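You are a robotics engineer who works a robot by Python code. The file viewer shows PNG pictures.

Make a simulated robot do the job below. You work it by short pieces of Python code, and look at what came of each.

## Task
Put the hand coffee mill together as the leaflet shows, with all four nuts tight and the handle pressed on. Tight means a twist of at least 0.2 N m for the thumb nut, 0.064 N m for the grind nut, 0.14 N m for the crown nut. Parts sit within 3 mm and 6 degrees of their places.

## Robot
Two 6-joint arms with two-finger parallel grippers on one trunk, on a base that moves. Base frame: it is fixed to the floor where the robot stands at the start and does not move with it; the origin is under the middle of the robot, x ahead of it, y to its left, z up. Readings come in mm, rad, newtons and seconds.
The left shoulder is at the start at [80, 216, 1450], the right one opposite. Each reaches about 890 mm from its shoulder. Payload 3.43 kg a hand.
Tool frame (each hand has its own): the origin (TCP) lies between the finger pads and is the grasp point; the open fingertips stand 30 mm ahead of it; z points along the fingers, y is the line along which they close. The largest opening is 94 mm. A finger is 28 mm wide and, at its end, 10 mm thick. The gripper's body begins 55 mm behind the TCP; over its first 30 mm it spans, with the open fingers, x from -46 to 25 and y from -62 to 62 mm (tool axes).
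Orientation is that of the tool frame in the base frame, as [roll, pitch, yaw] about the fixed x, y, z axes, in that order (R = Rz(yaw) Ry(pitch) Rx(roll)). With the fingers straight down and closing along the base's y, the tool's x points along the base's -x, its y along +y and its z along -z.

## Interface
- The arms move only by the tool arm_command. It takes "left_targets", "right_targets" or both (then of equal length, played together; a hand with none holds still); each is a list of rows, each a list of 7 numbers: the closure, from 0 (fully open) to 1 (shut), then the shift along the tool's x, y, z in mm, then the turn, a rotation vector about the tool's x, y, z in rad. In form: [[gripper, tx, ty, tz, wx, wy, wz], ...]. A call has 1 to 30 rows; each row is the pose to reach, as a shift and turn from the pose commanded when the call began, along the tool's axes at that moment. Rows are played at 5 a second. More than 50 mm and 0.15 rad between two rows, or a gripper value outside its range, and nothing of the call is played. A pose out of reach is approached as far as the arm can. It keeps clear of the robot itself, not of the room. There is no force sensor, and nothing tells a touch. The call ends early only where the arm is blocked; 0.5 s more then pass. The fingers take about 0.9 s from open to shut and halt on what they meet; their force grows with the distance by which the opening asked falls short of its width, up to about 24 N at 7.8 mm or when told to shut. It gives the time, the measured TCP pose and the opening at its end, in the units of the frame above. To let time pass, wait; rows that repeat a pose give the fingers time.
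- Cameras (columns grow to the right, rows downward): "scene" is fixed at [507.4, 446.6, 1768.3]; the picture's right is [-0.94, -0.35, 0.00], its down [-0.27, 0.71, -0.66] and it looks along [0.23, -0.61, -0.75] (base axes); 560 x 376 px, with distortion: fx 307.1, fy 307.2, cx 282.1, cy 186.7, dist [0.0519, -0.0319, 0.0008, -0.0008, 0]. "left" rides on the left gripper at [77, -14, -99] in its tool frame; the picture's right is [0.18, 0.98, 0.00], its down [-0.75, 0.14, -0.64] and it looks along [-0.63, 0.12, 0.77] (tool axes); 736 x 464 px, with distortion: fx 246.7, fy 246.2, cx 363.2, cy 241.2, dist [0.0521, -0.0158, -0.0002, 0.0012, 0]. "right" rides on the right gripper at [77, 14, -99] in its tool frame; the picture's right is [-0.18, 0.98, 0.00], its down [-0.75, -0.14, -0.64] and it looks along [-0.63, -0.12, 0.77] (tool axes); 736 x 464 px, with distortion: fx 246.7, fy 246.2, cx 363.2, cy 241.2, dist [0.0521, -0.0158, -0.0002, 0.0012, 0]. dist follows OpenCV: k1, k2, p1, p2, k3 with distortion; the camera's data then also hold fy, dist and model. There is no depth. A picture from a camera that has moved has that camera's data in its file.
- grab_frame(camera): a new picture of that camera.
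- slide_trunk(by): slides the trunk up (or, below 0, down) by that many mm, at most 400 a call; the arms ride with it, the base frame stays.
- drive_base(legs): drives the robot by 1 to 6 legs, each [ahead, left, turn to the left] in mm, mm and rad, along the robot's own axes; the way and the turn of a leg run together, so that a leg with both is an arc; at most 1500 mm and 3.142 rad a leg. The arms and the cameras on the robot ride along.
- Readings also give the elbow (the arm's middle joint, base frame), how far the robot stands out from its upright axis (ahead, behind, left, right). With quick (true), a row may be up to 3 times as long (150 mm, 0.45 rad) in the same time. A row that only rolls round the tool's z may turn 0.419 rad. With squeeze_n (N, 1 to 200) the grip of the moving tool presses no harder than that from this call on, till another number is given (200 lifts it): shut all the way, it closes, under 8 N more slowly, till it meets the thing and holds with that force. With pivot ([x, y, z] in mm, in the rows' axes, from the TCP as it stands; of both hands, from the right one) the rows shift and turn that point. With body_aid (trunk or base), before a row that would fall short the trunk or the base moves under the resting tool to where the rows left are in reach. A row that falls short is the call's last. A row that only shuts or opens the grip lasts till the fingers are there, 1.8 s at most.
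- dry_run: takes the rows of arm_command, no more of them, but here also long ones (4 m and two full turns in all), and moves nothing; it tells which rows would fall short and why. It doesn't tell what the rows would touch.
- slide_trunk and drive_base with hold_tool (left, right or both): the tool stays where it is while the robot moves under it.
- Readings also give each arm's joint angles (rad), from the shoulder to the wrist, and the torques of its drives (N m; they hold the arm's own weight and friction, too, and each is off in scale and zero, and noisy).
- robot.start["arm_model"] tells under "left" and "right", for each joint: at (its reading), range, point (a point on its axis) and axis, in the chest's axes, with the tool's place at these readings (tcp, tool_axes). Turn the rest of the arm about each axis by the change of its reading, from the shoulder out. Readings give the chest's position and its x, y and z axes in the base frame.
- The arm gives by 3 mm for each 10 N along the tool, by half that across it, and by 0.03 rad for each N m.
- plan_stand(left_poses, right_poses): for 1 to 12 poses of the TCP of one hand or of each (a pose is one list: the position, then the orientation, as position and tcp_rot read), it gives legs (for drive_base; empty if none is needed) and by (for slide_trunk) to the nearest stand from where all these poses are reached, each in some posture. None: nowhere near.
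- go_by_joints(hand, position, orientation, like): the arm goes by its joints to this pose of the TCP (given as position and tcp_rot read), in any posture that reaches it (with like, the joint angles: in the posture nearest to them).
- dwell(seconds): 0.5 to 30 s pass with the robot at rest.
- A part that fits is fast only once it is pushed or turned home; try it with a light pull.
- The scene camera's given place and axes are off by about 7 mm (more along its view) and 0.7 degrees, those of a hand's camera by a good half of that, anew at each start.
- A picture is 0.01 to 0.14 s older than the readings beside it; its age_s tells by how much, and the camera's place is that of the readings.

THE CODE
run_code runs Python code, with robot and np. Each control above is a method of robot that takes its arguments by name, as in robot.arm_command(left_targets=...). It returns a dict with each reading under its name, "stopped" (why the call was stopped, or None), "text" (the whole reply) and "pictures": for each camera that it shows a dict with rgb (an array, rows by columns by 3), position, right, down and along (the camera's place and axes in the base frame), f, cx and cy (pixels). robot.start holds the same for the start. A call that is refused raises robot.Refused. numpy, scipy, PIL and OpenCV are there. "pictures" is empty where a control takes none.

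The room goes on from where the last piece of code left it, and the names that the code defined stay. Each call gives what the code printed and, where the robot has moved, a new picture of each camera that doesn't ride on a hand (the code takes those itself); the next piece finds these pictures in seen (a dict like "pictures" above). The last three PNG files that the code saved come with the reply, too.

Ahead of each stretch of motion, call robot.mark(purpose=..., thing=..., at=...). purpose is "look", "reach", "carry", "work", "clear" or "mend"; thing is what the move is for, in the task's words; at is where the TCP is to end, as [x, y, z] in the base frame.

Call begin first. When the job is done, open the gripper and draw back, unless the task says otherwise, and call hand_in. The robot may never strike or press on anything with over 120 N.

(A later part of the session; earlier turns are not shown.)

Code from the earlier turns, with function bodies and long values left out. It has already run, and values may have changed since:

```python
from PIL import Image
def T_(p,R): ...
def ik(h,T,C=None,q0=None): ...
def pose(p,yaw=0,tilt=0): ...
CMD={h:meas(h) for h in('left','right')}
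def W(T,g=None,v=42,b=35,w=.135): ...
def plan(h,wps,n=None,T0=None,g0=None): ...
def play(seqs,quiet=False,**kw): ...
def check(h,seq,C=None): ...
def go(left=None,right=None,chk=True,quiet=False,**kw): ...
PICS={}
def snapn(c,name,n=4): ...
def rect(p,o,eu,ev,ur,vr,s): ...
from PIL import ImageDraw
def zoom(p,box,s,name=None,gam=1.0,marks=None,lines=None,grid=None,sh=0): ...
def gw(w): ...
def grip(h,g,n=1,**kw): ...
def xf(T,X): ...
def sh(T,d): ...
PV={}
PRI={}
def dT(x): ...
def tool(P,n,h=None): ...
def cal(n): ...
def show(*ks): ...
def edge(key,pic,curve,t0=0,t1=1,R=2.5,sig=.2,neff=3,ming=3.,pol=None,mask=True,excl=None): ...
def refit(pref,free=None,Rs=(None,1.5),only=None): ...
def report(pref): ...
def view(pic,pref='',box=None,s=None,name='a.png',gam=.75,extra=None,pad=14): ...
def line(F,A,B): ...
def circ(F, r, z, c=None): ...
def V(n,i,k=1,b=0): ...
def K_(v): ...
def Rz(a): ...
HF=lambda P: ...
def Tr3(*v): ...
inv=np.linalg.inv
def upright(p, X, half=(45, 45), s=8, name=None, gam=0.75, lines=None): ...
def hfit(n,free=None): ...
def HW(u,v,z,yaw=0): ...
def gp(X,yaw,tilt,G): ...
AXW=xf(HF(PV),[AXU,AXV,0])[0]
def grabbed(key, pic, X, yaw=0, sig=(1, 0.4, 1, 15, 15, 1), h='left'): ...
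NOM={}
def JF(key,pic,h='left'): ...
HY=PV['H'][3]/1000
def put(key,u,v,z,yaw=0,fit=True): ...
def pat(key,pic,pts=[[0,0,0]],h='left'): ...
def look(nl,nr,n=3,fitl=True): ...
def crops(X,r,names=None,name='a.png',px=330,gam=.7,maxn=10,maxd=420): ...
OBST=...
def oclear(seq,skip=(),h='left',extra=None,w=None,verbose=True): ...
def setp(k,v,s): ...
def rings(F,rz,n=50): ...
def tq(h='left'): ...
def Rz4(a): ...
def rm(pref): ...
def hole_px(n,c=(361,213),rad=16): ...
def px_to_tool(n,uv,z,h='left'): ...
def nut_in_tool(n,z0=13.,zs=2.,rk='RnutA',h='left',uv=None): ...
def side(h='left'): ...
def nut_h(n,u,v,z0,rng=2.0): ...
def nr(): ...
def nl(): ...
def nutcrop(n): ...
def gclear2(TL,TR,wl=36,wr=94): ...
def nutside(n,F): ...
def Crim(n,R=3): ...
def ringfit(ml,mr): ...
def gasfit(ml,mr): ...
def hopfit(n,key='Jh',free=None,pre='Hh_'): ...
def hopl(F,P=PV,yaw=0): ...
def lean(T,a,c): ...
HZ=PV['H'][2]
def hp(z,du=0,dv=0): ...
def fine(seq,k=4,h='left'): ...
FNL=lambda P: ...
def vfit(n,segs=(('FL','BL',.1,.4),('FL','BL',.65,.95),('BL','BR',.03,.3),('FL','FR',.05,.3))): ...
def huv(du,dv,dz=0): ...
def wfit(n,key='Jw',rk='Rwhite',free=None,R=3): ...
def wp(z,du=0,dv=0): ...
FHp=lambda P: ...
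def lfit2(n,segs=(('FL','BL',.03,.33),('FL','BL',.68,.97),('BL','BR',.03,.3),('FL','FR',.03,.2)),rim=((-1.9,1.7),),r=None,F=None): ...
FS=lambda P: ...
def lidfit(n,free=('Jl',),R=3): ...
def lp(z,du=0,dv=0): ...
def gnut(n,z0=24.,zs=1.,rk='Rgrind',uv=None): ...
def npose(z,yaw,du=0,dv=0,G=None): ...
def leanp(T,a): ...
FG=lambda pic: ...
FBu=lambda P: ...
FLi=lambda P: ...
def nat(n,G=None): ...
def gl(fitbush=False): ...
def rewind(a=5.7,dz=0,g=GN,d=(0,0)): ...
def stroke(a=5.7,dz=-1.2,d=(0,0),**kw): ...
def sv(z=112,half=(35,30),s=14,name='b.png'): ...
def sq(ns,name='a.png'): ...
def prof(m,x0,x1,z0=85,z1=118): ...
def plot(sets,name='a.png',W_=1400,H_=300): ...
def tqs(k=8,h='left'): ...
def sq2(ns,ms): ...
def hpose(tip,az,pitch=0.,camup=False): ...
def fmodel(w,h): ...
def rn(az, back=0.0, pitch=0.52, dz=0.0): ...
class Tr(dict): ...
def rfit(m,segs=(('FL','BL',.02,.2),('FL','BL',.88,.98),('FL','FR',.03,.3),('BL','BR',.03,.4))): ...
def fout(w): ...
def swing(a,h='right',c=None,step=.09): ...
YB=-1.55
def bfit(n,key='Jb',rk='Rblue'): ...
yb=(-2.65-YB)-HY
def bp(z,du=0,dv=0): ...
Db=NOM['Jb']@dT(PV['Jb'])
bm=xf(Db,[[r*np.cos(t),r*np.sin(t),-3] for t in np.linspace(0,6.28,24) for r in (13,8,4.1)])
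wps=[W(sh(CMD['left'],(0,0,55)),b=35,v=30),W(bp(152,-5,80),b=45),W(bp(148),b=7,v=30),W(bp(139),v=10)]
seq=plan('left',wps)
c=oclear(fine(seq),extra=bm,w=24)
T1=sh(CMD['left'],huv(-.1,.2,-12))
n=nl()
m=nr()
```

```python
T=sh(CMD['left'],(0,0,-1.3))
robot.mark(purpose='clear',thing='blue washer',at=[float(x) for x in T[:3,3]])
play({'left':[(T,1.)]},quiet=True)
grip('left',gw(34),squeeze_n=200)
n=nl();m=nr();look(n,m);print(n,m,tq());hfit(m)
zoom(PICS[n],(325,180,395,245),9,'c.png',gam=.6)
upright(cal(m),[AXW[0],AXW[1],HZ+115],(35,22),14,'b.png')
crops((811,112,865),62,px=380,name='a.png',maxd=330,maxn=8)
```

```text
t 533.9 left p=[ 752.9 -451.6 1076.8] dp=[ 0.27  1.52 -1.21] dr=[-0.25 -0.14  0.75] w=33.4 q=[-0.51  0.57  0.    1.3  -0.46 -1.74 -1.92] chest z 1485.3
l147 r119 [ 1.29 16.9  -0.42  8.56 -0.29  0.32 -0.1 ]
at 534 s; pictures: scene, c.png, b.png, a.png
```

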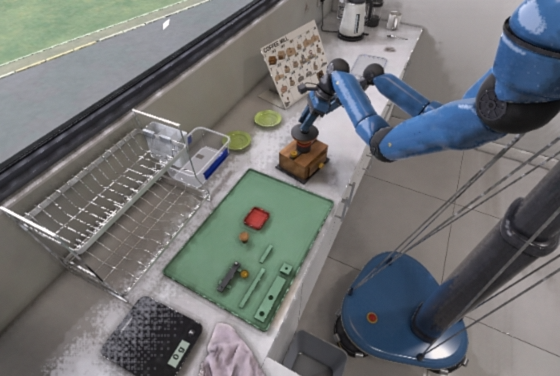

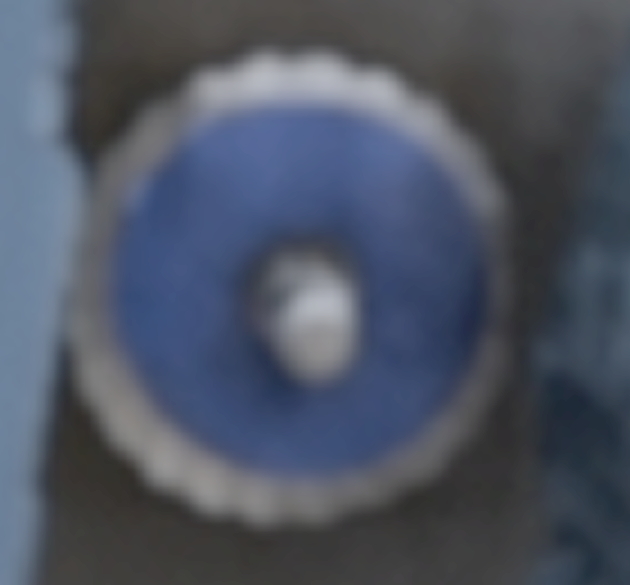

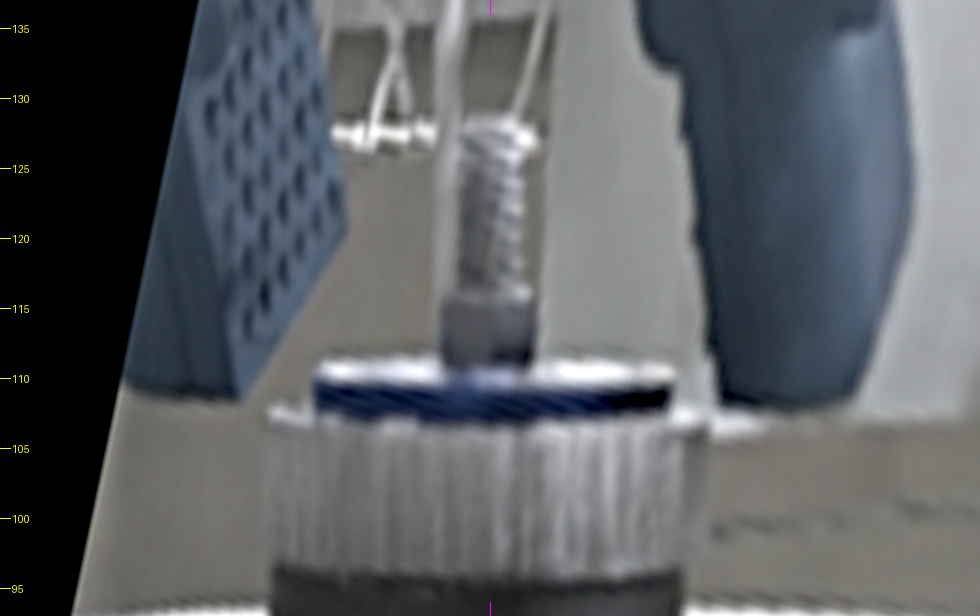

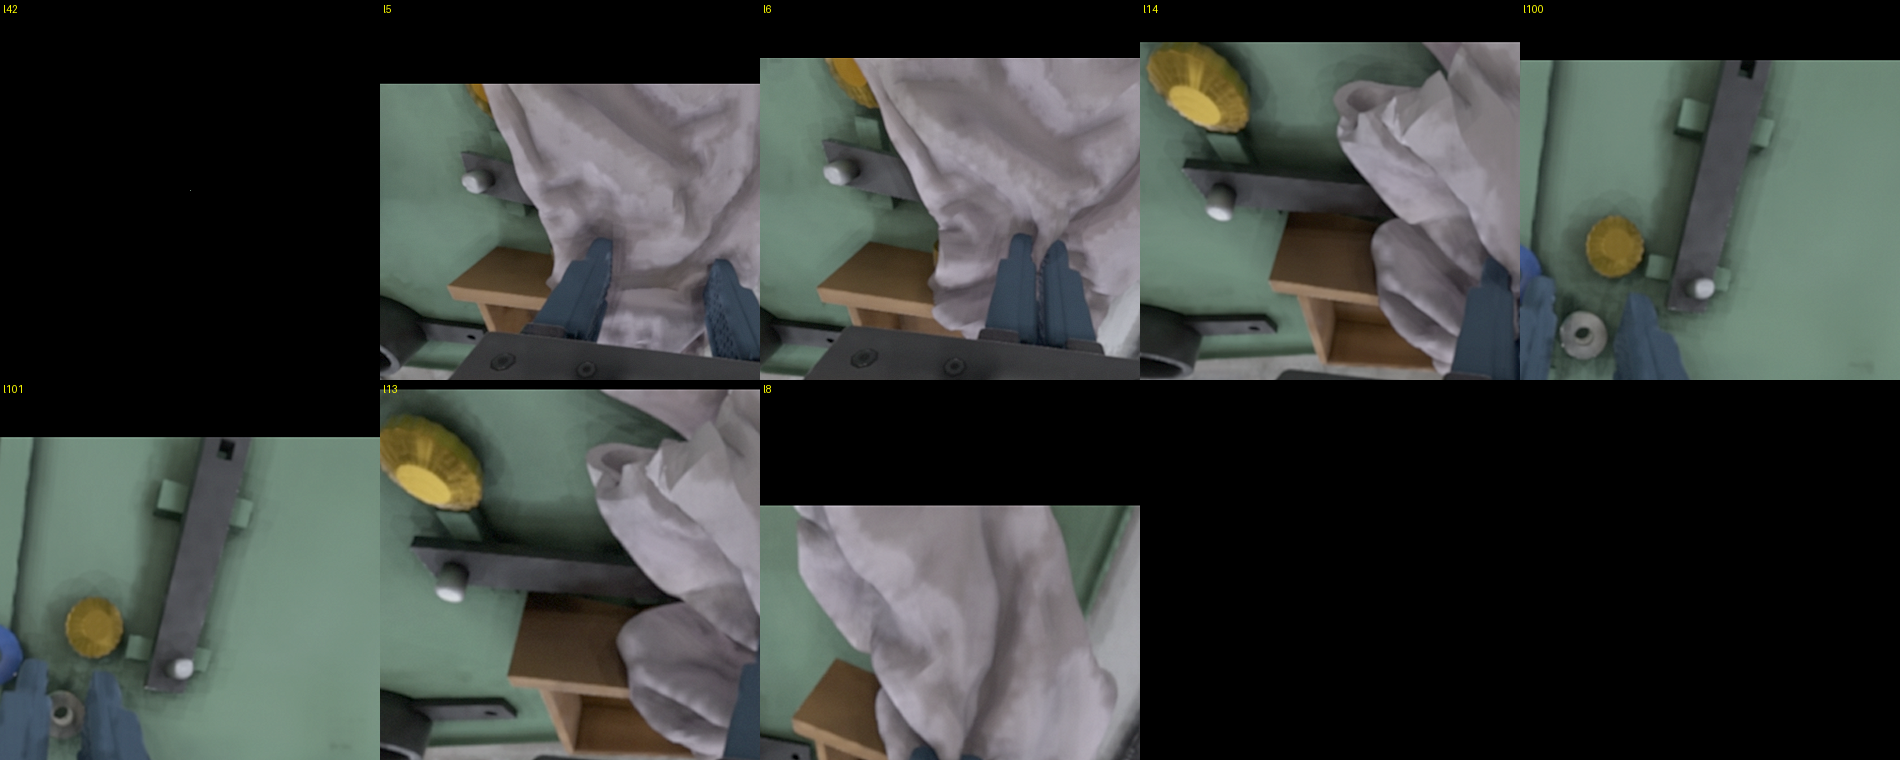

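```python
S=Image.new('RGB',(4*420,980))
for i,n in enumerate(('l99','l101','l140','l143')):
    im=rect(cal(n),np.array([780,180,865.]),np.array([1.,0,0]),np.array([0,-1.,0]),(0,60),(0,140),7)
    I=Image.fromarray((255*(im/255.)**.6).astype(np.uint8));d=ImageDraw.Draw(I)
    for y in range(40,181,10): d.line([(0,(180-y)*7),(8,(180-y)*7)],fill=(255,255,0));d.text((10,(180-y)*7-5),str(y),fill=(255,255,0))
    for x in range(780,841,10): d.line([((x-780)*7,0),((x-780)*7,8)],fill=(255,255,0));d.text(((x-780)*7+2,8),str(x),fill=(255,255,0))
    S.paste(I,(i*420,0))
S.save('a.png')
```

```text
at 534 s; pictures: a.png
```

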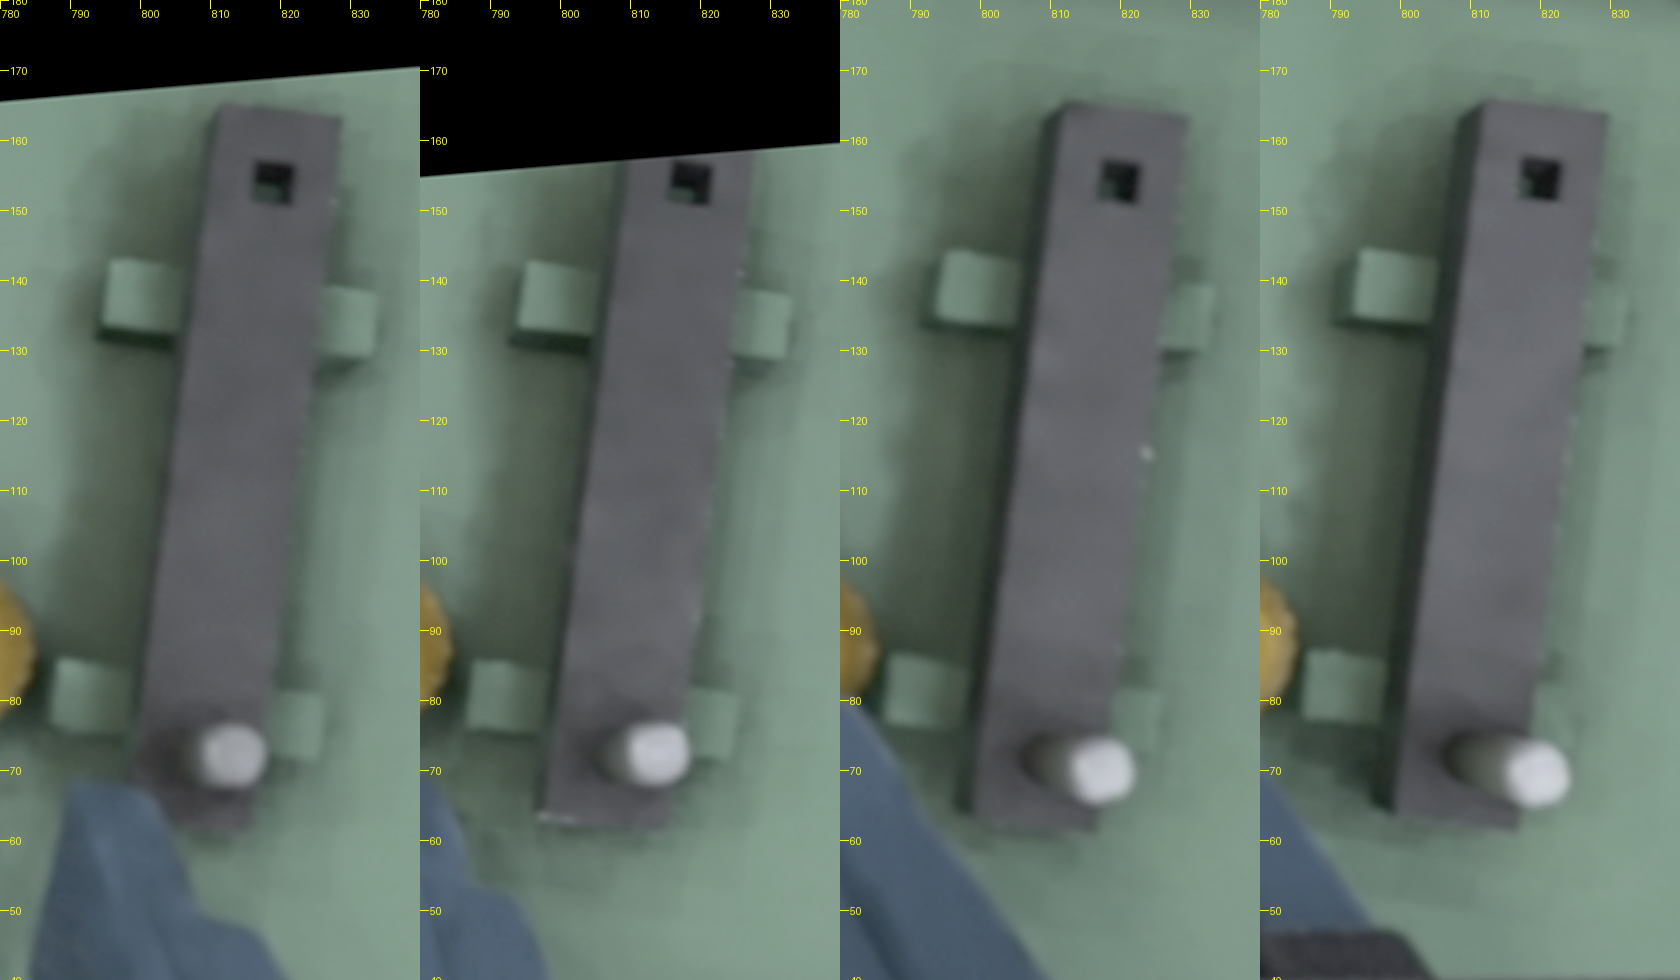

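```python
setp('K',[819.3,154.2,866,-1691],[2,2,2,20]);FK=lambda P:T_(P['K'][:3],Rz(P['K'][3]/1000)[:3,:3])
setp('Ks',[9,10,93,2.95,83.5,4.1,14,6],[.3,1,1.5,.3,1,.3,2,.3])  # half width, overhang, length, half hole, pin x, pin r, pin h, thickness
GK=(-2,.3,24)
def kp(T,x=44): 
    X=xf(T,[x,0,0])[0];return gp(X,np.arctan2(T[1,0],T[0,0]),0,GK)
Tp=kp(FK(PV));print(Tp[:3,3],ik('left',Tp));oclear([(Tp,gw(30))])
T1=sh(CMD['left'],(0,0,34))
wps=[W(T1,g=gw(32),b=10,v=22),W(pose((785,-365,1100),-2.5,-.35),b=40),W(pose((800,-100,1010),-2.0,-.1),b=60),W(sh(Tp,(0,-25,85)),b=40,g=gw(30)),W(sh(Tp,(0,0,28)),v=28)]
seq=plan('left',wps);c=oclear(fine(seq)[4:]);ok=check('left',seq)[0]<.5;print(ok,len(seq))
if ok and c>5:
    robot.mark(purpose='reach',thing='crank',at=[float(x) for x in Tp[:3,3]])
    go(left=wps)
    n=nl();m=nr();look(n,m,6);print(n,m);hfit(m)
    upright(cal(m),[AXW[0],AXW[1],HZ+115],(20,18),22,'b.png')
    def kl(F):
        w,a,b,h,px,pr,ph,t=PV['Ks'];u=np.linspace(0,1,25)[:,None];out=[]
        for c in (np.array([[-a,-w,0],[b,-w,0],[b,w,0],[-a,w,0]]),np.array([[-h,-h,0],[h,-h,0],[h,h,0],[-h,h,0]])):
            out.append(xf(F(PV),np.vstack([c[i]+(c[(i+1)%4]-c[i])*(u if c[1,0]>9 else u[::6]) for i in range(4)])))
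        out.append(xf(F(PV),[[px+pr*np.cos(t),pr*np.sin(t),ph] for t in np.linspace(0,6.28,20)]));return out
    view(n,'none',box=(280,20,460,290),extra=kl(FK),name='a.png')
```

```text
[813.97 112.54 890.  ] (array([ 0.72,  0.64,  0.  ,  0.65,  0.  , -1.29, -2.07]), np.float64(2.1188213165770517e-13))
1 rows {'crown': (8.9, 0), 'crowntop': (13.2, 0)}
68 rows {'shaft': (10.7, 1), 'mnut': (18.0, 0), 'crowntop': (18.1, 67), 'crown': (21.9, 67)}
True 18
t 538.0 left p=[814.1 113.7 914.6] dp=[ 0.13  1.16 -3.4 ] dr=[-7.02  0.27 -5.59] w=30.4 q=[ 0.72  0.61  0.    0.8   0.   -1.41 -2.08] chest z 1485.3
l148 r120
at 538 s; pictures: scene, b.png, a.png
```

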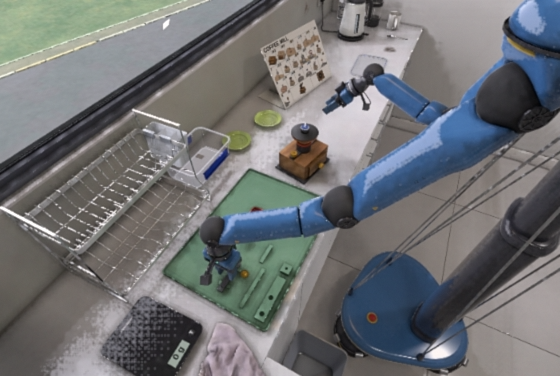

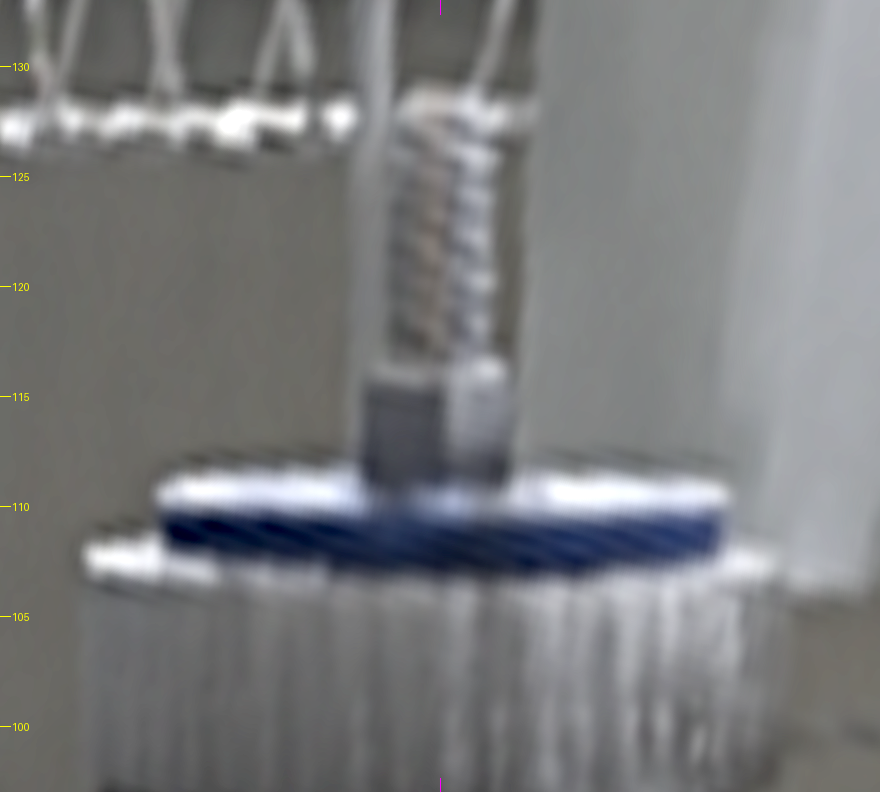

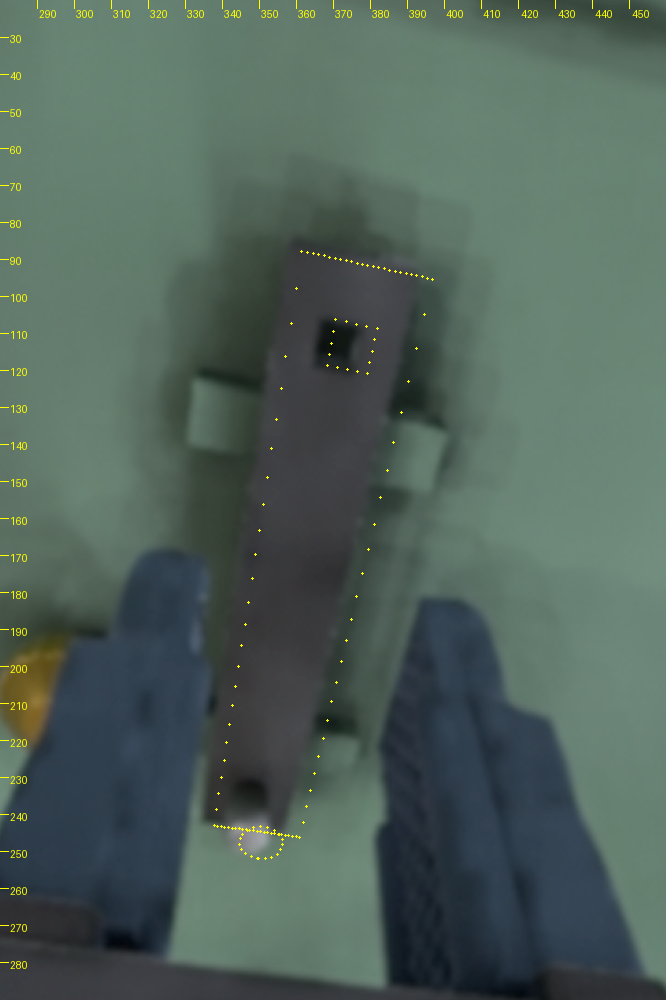

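```python
ks=lambda f:(lambda P:np.array(f(*P['Ks']),float))
KE={'sa':(ks(lambda w,a,b,h,*r:(-a,w,0)),ks(lambda w,a,b,h,*r:(b,w,0))),'sb':(ks(lambda w,a,b,h,*r:(-a,-w,0)),ks(lambda w,a,b,h,*r:(b,-w,0))),
 'e':(ks(lambda w,a,b,h,*r:(-a,-w,0)),ks(lambda w,a,b,h,*r:(-a,w,0))),'f':(ks(lambda w,a,b,h,*r:(b,-w,0)),ks(lambda w,a,b,h,*r:(b,w,0))),
 'h0':(ks(lambda w,a,b,h,*r:(-h,-h,0)),ks(lambda w,a,b,h,*r:(-h,h,0))),'h1':(ks(lambda w,a,b,h,*r:(h,-h,0)),ks(lambda w,a,b,h,*r:(h,h,0))),
 'h2':(ks(lambda w,a,b,h,*r:(-h,h,0)),ks(lambda w,a,b,h,*r:(h,h,0))),'h3':(ks(lambda w,a,b,h,*r:(-h,-h,0)),ks(lambda w,a,b,h,*r:(h,-h,0)))}
def kedges(n,F,pre,t1=.95,R=2.5,pin=False,which=('sa','sb','e','h0','h1','h2','h3')):
    for k in which:
        a,b=KE[k];edge(f'{pre}_{n}_{k}',n,line(F,a,b),.03 if k[0]=='s' else .15,t1 if k[0]=='s' else .85,R=R if k[0]!='h' else 2,neff=6 if k[0]=='s' else 2,mask=False,ming=1.2)
    if pin: edge(f'{pre}_{n}_pin',n,circ(F,V('Ks',5),V('Ks',6),c=lambda P:(P['Ks'][4],0)),-np.pi,np.pi,R=2.5,mask=False,neff=3)
setp('K',[817.2,154.6,865,-1691],[2,2,3,20])
kedges('l148',FK,'K',pin=True)
for n in ('l99','l140','l143'): kedges(n,FK,'K',pin=True,which=('sa','e','h0','h1','h2','h3','f'))
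refit('K_',free=['K','Ks','d_l99l','d_l140l','d_l143l'],Rs=(None,2,1.5),only=lambda k:k.startswith('K_'));show('K','Ks');report('K_l148');report('K_l143')
view('l148','K_',name='a.png');view('l143','K_',name='b.png')
print(xf(inv(tool(PV,'l148'))@FK(PV),[[0,0,0],[44,0,0],[83,0,0]]))
```

```text
K [  817.12   154.22   866.2  -1700.85] +- [0.05 0.11 0.44 0.97]
Ks [ 9.01 10.62 92.05  2.99 82.35  3.91 13.84  6.  ] +- [0.05 0.05 0.24 0.02 0.21 0.05 0.19 0.3 ]
K_l148_sa:50 +0.01/0.58 | K_l148_sb:47 -0.20/0.51 | K_l148_e:16 +0.29/0.53 | K_l148_h0:6 +0.12/0.07 | K_l148_h1:6 -0.48/0.13 | K_l148_h2:4 -1.06/0.79 | K_l148_h3:6 +0.04/0.11 | K_l148_pin:20 -0.03/0.56
K_l143_sa:11 -0.04/0.74 | K_l143_e:14 -0.13/0.13 | K_l143_h0:5 +0.19/0.07 | K_l143_h1:5 +0.07/0.51 | K_l143_h2:3 -0.25/0.67 | K_l143_f:12 -0.03/0.43 | K_l143_pin:12 -0.54/0.61
[[ 39.74  -2.31  47.07]
 [ -4.26  -2.46  47.3 ]
 [-43.26  -2.6   47.51]]
at 538 s; pictures: a.png, b.png
```

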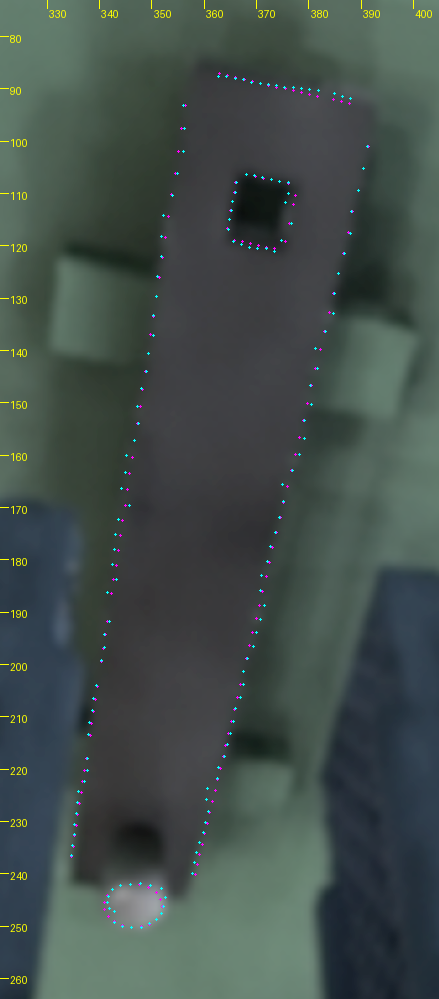

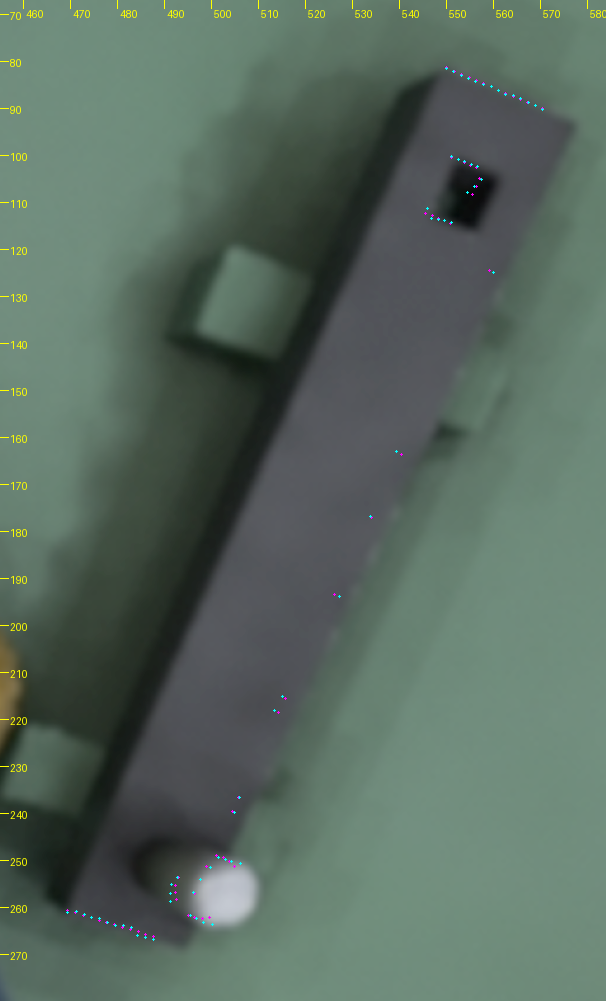

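```python
for n in ('l99','l140','l143'): PV['d_'+n+'l']=np.array({'l99':[-.89,.61,-.94,-.16,-.2,.13],'l140':[-.12,1.19,.24,0,0,0],'l143':[-.77,1.18,.28,0,0,0]}[n])
setp('K',[817.1,154.2,869.5,-1700],[2,2,3,20]);setp('Ks',[9,10,91,2.9,81,3.9,13,6],[.3,1,1.5,.3,1.5,.3,2,.3])
refit('K_',free=['K','Ks','d_l99l','d_l140l','d_l143l','d_l148l'],Rs=(3,2.5,2,1.5),only=lambda k:k.startswith('K_'));show('K','Ks','d_l148l','d_l143l');report('K_l148');report('K_l143')
view('l148','K_',name='a.png');view('l143','K_',name='b.png',extra=[xf(FK(PV),[[x,-9,-6] for x in range(-10,91,4)])])
print(xf(inv(tool(PV,'l148'))@FK(PV),[[0,0,0],[44,0,0],[83,0,0]]))
```

```text
K [  816.73   154.58   868.48 -1700.09] +- [0.42 0.36 0.73 1.19]
Ks [ 8.84 10.71 91.97  2.88 82.52  3.79 13.6   6.  ] +- [0.06 0.09 0.41 0.03 0.36 0.05 0.18 0.3 ]
d_l148l [ 0.09 -0.25 -1.49 -0.01 -0.78 -0.38] +- [0.47 0.38 0.39 1.49 1.48 1.19]
d_l143l [-0.43  0.02 -0.2  -0.63 -0.02  0.08] +- [0.34 0.36 0.34 1.38 1.32 1.28]
K_l148_sa:50 +0.28/0.60 | K_l148_sb:47 -0.23/0.52 | K_l148_e:15 -0.28/0.54 | K_l148_h0:6 +0.20/0.07 | K_l148_h1:6 -0.79/0.14 | K_l148_h2:6 -1.22/0.31 | K_l148_h3:6 +0.08/0.11 | K_l148_pin:18 +0.12/0.69
K_l143_sa:49 -0.21/0.50 | K_l143_e:11 -0.04/0.23 | K_l143_h2:6 +0.14/0.07 | K_l143_h3:6 -0.00/0.11 | K_l143_f:12 +0.09/0.45 | K_l143_pin:27 -0.04/0.42
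[[ 39.98  -2.48  46.25]
 [ -4.01  -2.62  46.52]
 [-43.01  -2.74  46.75]]
at 538 s; pictures: a.png, b.png
```

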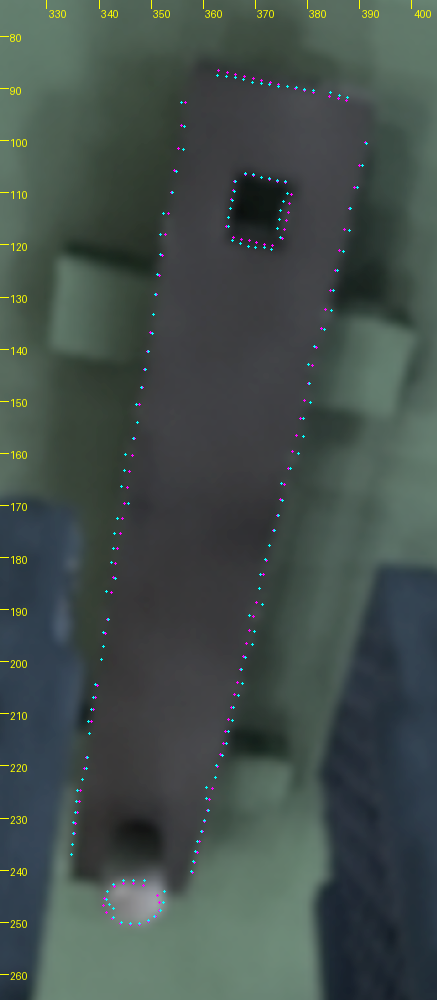

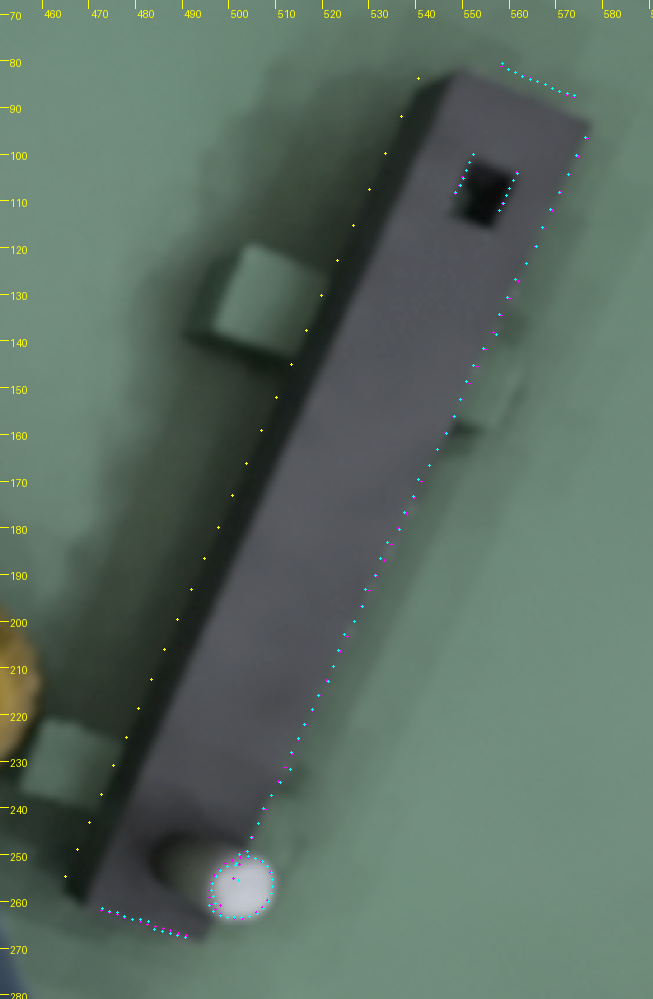

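```python
T=CMD['left']@Tr3(-1.5,-2.9,22.6)@Rz4(.003)
go(left=[W(CMD['left']@Tr3(-1.,-2.7,9),b=4,v=10),W(T,g=gw(27),v=10)])
grip('left',1.)
n=nl();snapn('left',n,6);tool(PV,n);print(n,tq())
PV['d_'+n+'l']=PV['d_l148l'].copy()
grabbed('Jk',n,PV['K'][:3],yaw=PV['K'][3]/1000,sig=(1.5,1.5,1.5,10,10,15))
setp('Ks',[9,10.3,92.3,2.9,82.6,3.9,13.8,6],[.05,.3,.5,.15,.5,.1,.5,.01])
def kfit(n,free=('Jk',),which=('sa','sb','e','h0','h1','h2','h3'),t1=.3):
    kedges(n,JF('Jk',n),'Jk',t1=t1,which=which,pin=False)
    refit(f'Jk_{n}',free=list(free),only=lambda k:k.startswith(f'Jk_{n}'),Rs=(None,2,1.5));report(f'Jk_{n}');show('Jk');print((NOM['Jk']@dT(PV['Jk']))[:3,3])
kfit(n,free=('Jk','Ks'));show('Ks')
view(n,'Jk_',box=(320,70,420,290),extra=kl(JF('Jk',n))[2:],name='a.png',gam=.6)
```

```text
t 539.3 left p=[811.8 111.  892.4] dp=[ 0.89 -0.4  -3.  ] dr=[-5.03  0.03 -2.59] w=27.5 q=[ 0.72  0.62  0.    0.7   0.   -1.32 -2.08] chest z 1485.3
t 540.1 left p=[812.  111.1 892. ] dp=[ 1.09 -0.3  -3.4 ] dr=[-5.03  0.03 -2.59] w=17.4 q=[ 0.72  0.62  0.    0.69  0.   -1.32 -2.08] chest z 1485.3
l149 [ 2.32 17.13 -0.11  7.57  0.18 -0.03 -0.14]
Jk_l149_sa:42 -0.06/0.22 | Jk_l149_sb:43 -0.19/0.52 | Jk_l149_e:20 +0.05/0.46 | Jk_l149_h0:6 -0.04/0.19 | Jk_l149_h1:6 -0.05/0.14 | Jk_l149_h2:7 +0.13/0.08 | Jk_l149_h3:7 +0.32/0.27
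Jk [ 0.58  0.    1.67 -2.47 -0.97  5.22] +- [0.17 0.08 0.67 9.81 9.67 3.49]
[42.35 -0.41 22.39]
Ks [ 9.01 10.53 92.3   3.07 82.6   3.9  13.8   6.  ] +- [0.05 0.09 0.5  0.04 0.5  0.1  0.5  0.01]
at 540 s; pictures: scene, a.png
```

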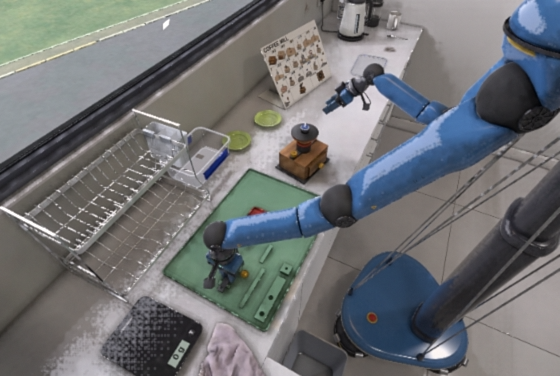

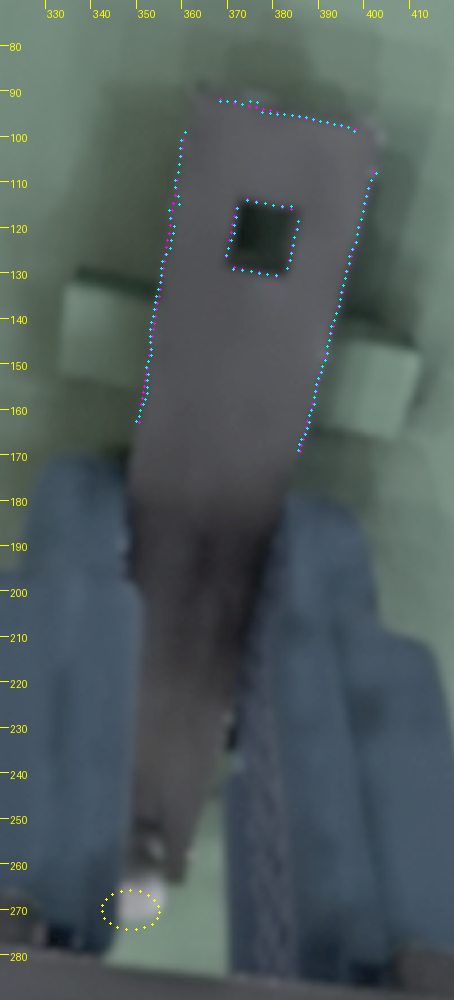

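```python
OBST.pop('pin',None);OBST['mnut']=(AXW[0],AXW[1],16,HZ+110.6)
KA=-1.50
def cp(z,du=0,dv=0,a=None): return put('Jk',.8+du,-.3+dv,z,(KA if a is None else a)-HY,fit=False)
Dk=NOM['Jk']@dT(PV['Jk']);km=xf(Dk,[[x,y,-6] for x in np.arange(-10.5,93,3.) for y in(-9,-4.5,0,4.5,9)])
wps=[W(sh(CMD['left'],(0,0,55)),b=35,v=28),W(pose((835,-200,1035),-1.6),b=60),W(cp(152,22,95),b=40),W(cp(150),b=6,v=30),W(cp(141),v=9)]
seq=plan('left',wps);c=oclear(fine(seq),extra=km,w=17.4);e=check('left',seq)[0];print(e,min(gclear2(T,CMD['right'],18,44) for T,g in seq),[round(float(ik('left',T)[0][5]),2) for T,g in seq])
if c>4 and e<.5:
    robot.mark(purpose='carry',thing='crank',at=[float(x) for x in cp(116.6)[:3,3]])
    go(left=wps)
    n=nl();m=nr();look(n,m,5);print(n,m);hfit(m)
    Image.fromarray(PICS[n]['rgb']).resize((1472,928),Image.BICUBIC).save('a.png')
    upright(cal(m),[AXW[0]+15,AXW[1]-15,HZ+128],(65,30),10,'b.png',lines=kl(JF('Jk',m)))
```

```text
80 rows {'shaft': (5.5, 79), 'crown': (10.3, 0), 'crowntop': (14.6, 2), 'mnut': (24.4, 79)}
8.932066430656655e-12 91.35400278274577 [-1.4, -1.51, -1.61, -1.66, -1.71, -1.75, -1.78, -1.8, -1.82, -1.84, -1.86, -1.88, -1.89, -1.89, -1.89, -1.88, -1.87, -1.86, -1.83, -1.82]
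t 544.6 left p=[ 760.8 -493.7 1097.7] dp=[ 1.38 -0.09 -0.77] dr=[-0.62 -0.07 -6.48] w=17.4 q=[-0.4   0.8   0.    1.03  0.   -1.82 -0.77] chest z 1485.4
l150 r121
at 545 s; pictures: scene, a.png, b.png
```

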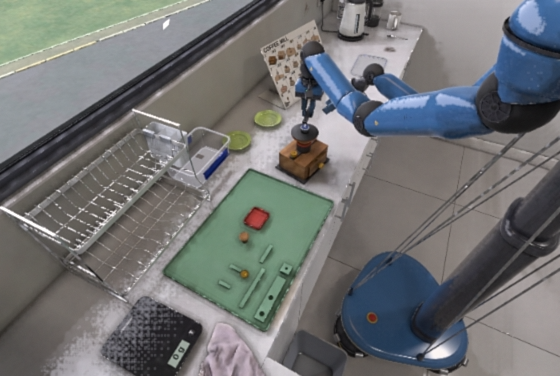

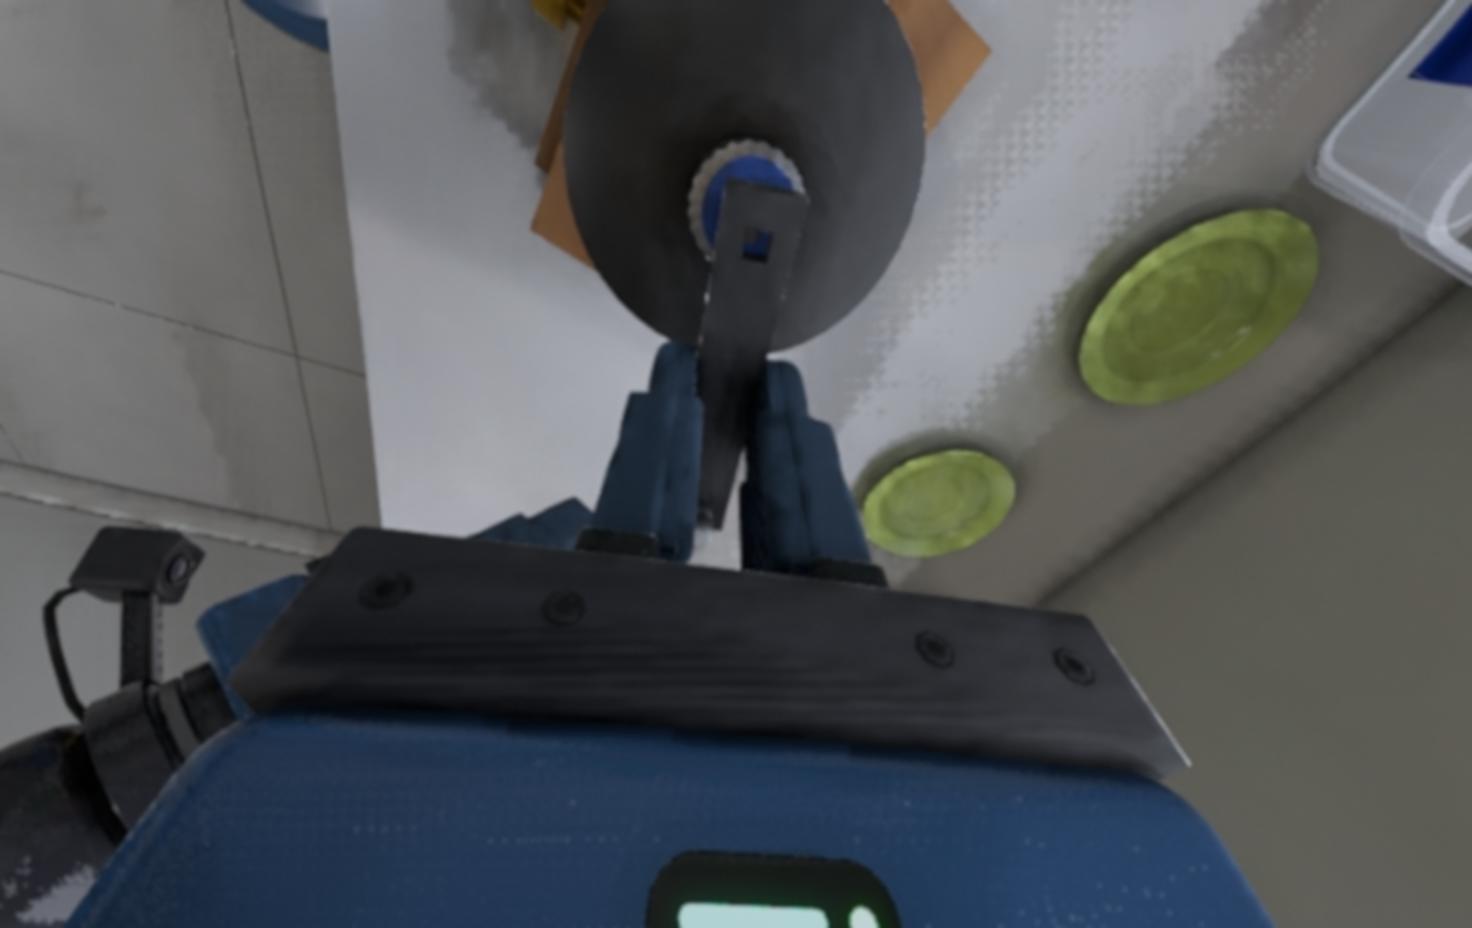

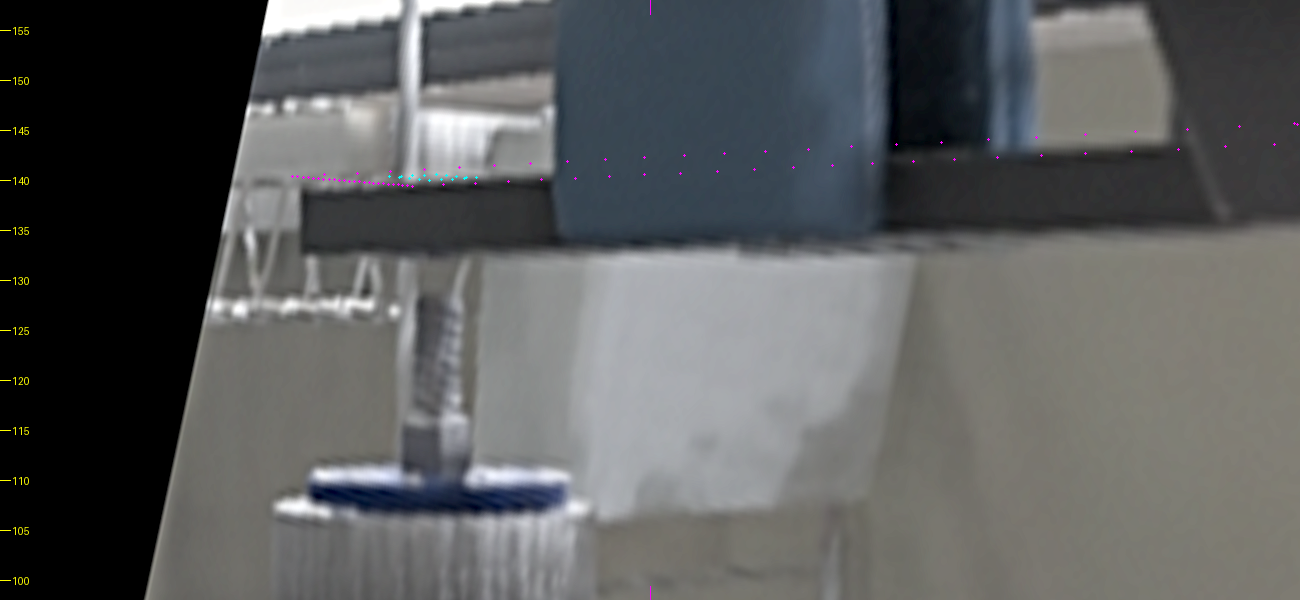

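```python
n='l150'
lfit2(n,segs=(('BL','BR',.03,.22),('FL','BL',.87,.98),('FL','FR',.86,.98),('FR','BR',.02,.15)),rim=((1.2,2.7),(-2.7,-1.2)),r=V('Qlid',0),F=FLi)
setp('Gn',[.8,-.3,107.9],[2,2,.1]);FGn=lambda P:HF(P)@T_(P['Gn'],np.eye(3))
edge('Gn_'+n,n,circ(FGn,V('Rgrind',0),K_(0)),-1.0,2.2,R=3,mask=False,neff=6)
refit('Gn_'+n,free=['Gn'],Rs=(None,1.5),only=lambda k:k.startswith('Gn_'+n));show('Gn');report('Gn_')
kfit(n,which=('sa','sb','e','h0','h1','h2','h3'),t1=.28);pat('Jk',n,[[0,0,0],[0,0,-6],[83,0,0]])
view(n,('Jk_','Gn_'),box=(335,60,415,150),extra=rings(lambda P:HW(PV['Gn'][0],PV['Gn'][1],0),((2.3,129),),14),name='a.png',gam=.6)
upright(cal('r121'),[AXW[0]+15,AXW[1]-15,HZ+128],(45,20),14,'b.png',lines=kl(JF('Jk','r121')))
```

```text
He_l150_0:32 +0.02/0.34 | He_l150_1:12 -0.08/0.09 | He_l150_2:14 -0.00/0.34 | He_l150_3:13 -0.32/0.09 | He_l150_rim0:46 +0.16/0.37 | He_l150_rim1:50 +0.02/0.23
d_l150l [-0.61  0.08 -0.74 -2.69  3.86  0.57] +- [0.17 0.11 0.13 0.79 1.08 0.73]
Gn [  0.65  -0.32 107.91] +- [0.07 0.06 0.1 ]
Gn_l150:50 -0.06/0.40
Jk_l150_sa:37 -0.02/0.42 | Jk_l150_sb:39 -0.18/0.29 | Jk_l150_e:17 -0.16/0.42 | Jk_l150_h0:6 +0.43/0.64 | Jk_l150_h1:6 +0.07/0.10 | Jk_l150_h2:7 +0.38/0.12 | Jk_l150_h3:7 +0.27/0.64
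Jk [ 0.18 -0.26  3.31  0.34  3.16 -5.07] +- [0.09 0.05 0.36 9.75 9.58 3.73]
[42.74 -0.67 20.75]
Jk l150 [[1.08, 0.9, 142.73], [1.08, 0.94, 136.73], [32.27, -76.02, 142.17]] tilt [ 0. -7.] yaw -1.186
at 545 s; pictures: a.png, b.png
```

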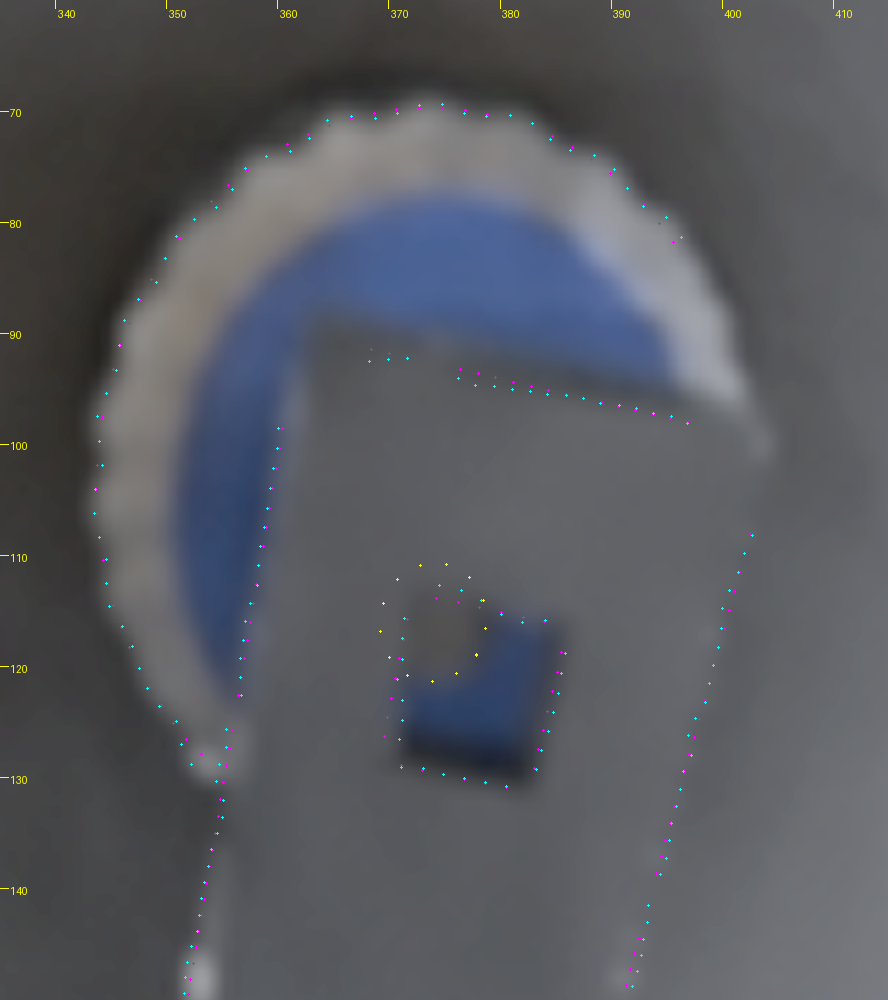

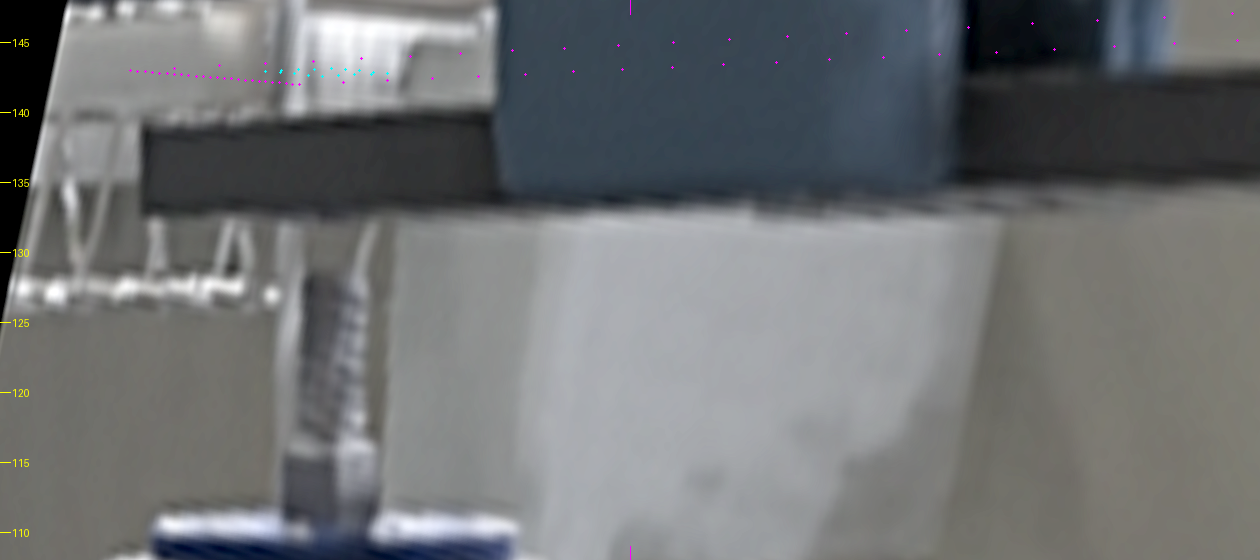

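```python
n='l150';rm('Jk_l150')
PRI['Jk']=(np.array([0,0,-.2,0,0,0.]),np.array([1.5,1.5,.1,5,5,10.]));PV['Jk']=np.array([.8,.1,-.2,0,0,0.])
setp('Ks',[9,10.3,92.3,3.07,82.6,3.9,13.8,6],[.3,.4,.5,.15,.5,.1,.5,.01])
kedges('l149',JF('Jk','l149'),'Jk',t1=.3,which=('sa','h0','h1','h2','h3'));rm('Jk_l149_sb');rm('Jk_l149_e')
kedges(n,JF('Jk',n),'Jk',t1=.28,which=('sa','h1','h2'))
refit('Jk_',free=['Jk','Ks'],only=lambda k:k.startswith('Jk_'),Rs=(None,2,1.5));report('Jk_');show('Jk','Ks')
pat('Jk',n,[[0,0,0],[0,0,-6],[83,0,0]])
Fk=JF('Jk',n);w,a,b,h=PV['Ks'][:4]
view(n,'Jk_',box=(355,85,410,145),extra=rings(lambda P:HW(PV['Gn'][0],PV['Gn'][1],0),((2.3,129),),14)+[xf(Fk(PV),[[x*h,y*h,z] for x in(-1,1) for y in(-1,1) for z in(0,-6)])]+[xf(Fk(PV),[[-a,y,z] for y in np.linspace(-9,9,10) for z in(0,-6)])],name='a.png',gam=.6,s=15)
upright(cal('r121'),[AXW[0]+15,AXW[1]-15,HZ+128],(45,20),14,'b.png',lines=kl(JF('Jk','r121')))
```

```text
Jk_l149_sa:41 -0.05/0.23 | Jk_l149_h0:6 -0.02/0.23 | Jk_l149_h1:6 -0.02/0.16 | Jk_l149_h2:7 -0.13/0.08 | Jk_l149_h3:7 +0.11/0.26 | Jk_l150_sa:37 +0.03/0.48 | Jk_l150_h1:6 -0.04/0.04 | Jk_l150_h2:7 +0.05/0.12
Jk [ 1.06  0.3  -0.2  -0.33 -0.14  1.59] +- [0.04 0.04 0.1  4.99 4.97 3.74]
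Ks [ 9.04 10.3  92.3   3.12 82.6   3.9  13.8   6.  ] +- [0.05 0.4  0.5  0.03 0.5  0.1  0.5  0.01]
Jk l150 [[1.93, 0.31, 139.22], [1.94, 0.33, 133.22], [33.63, -76.4, 138.94]] tilt [-0. -4.] yaw -1.179
at 545 s; pictures: a.png, b.png
```

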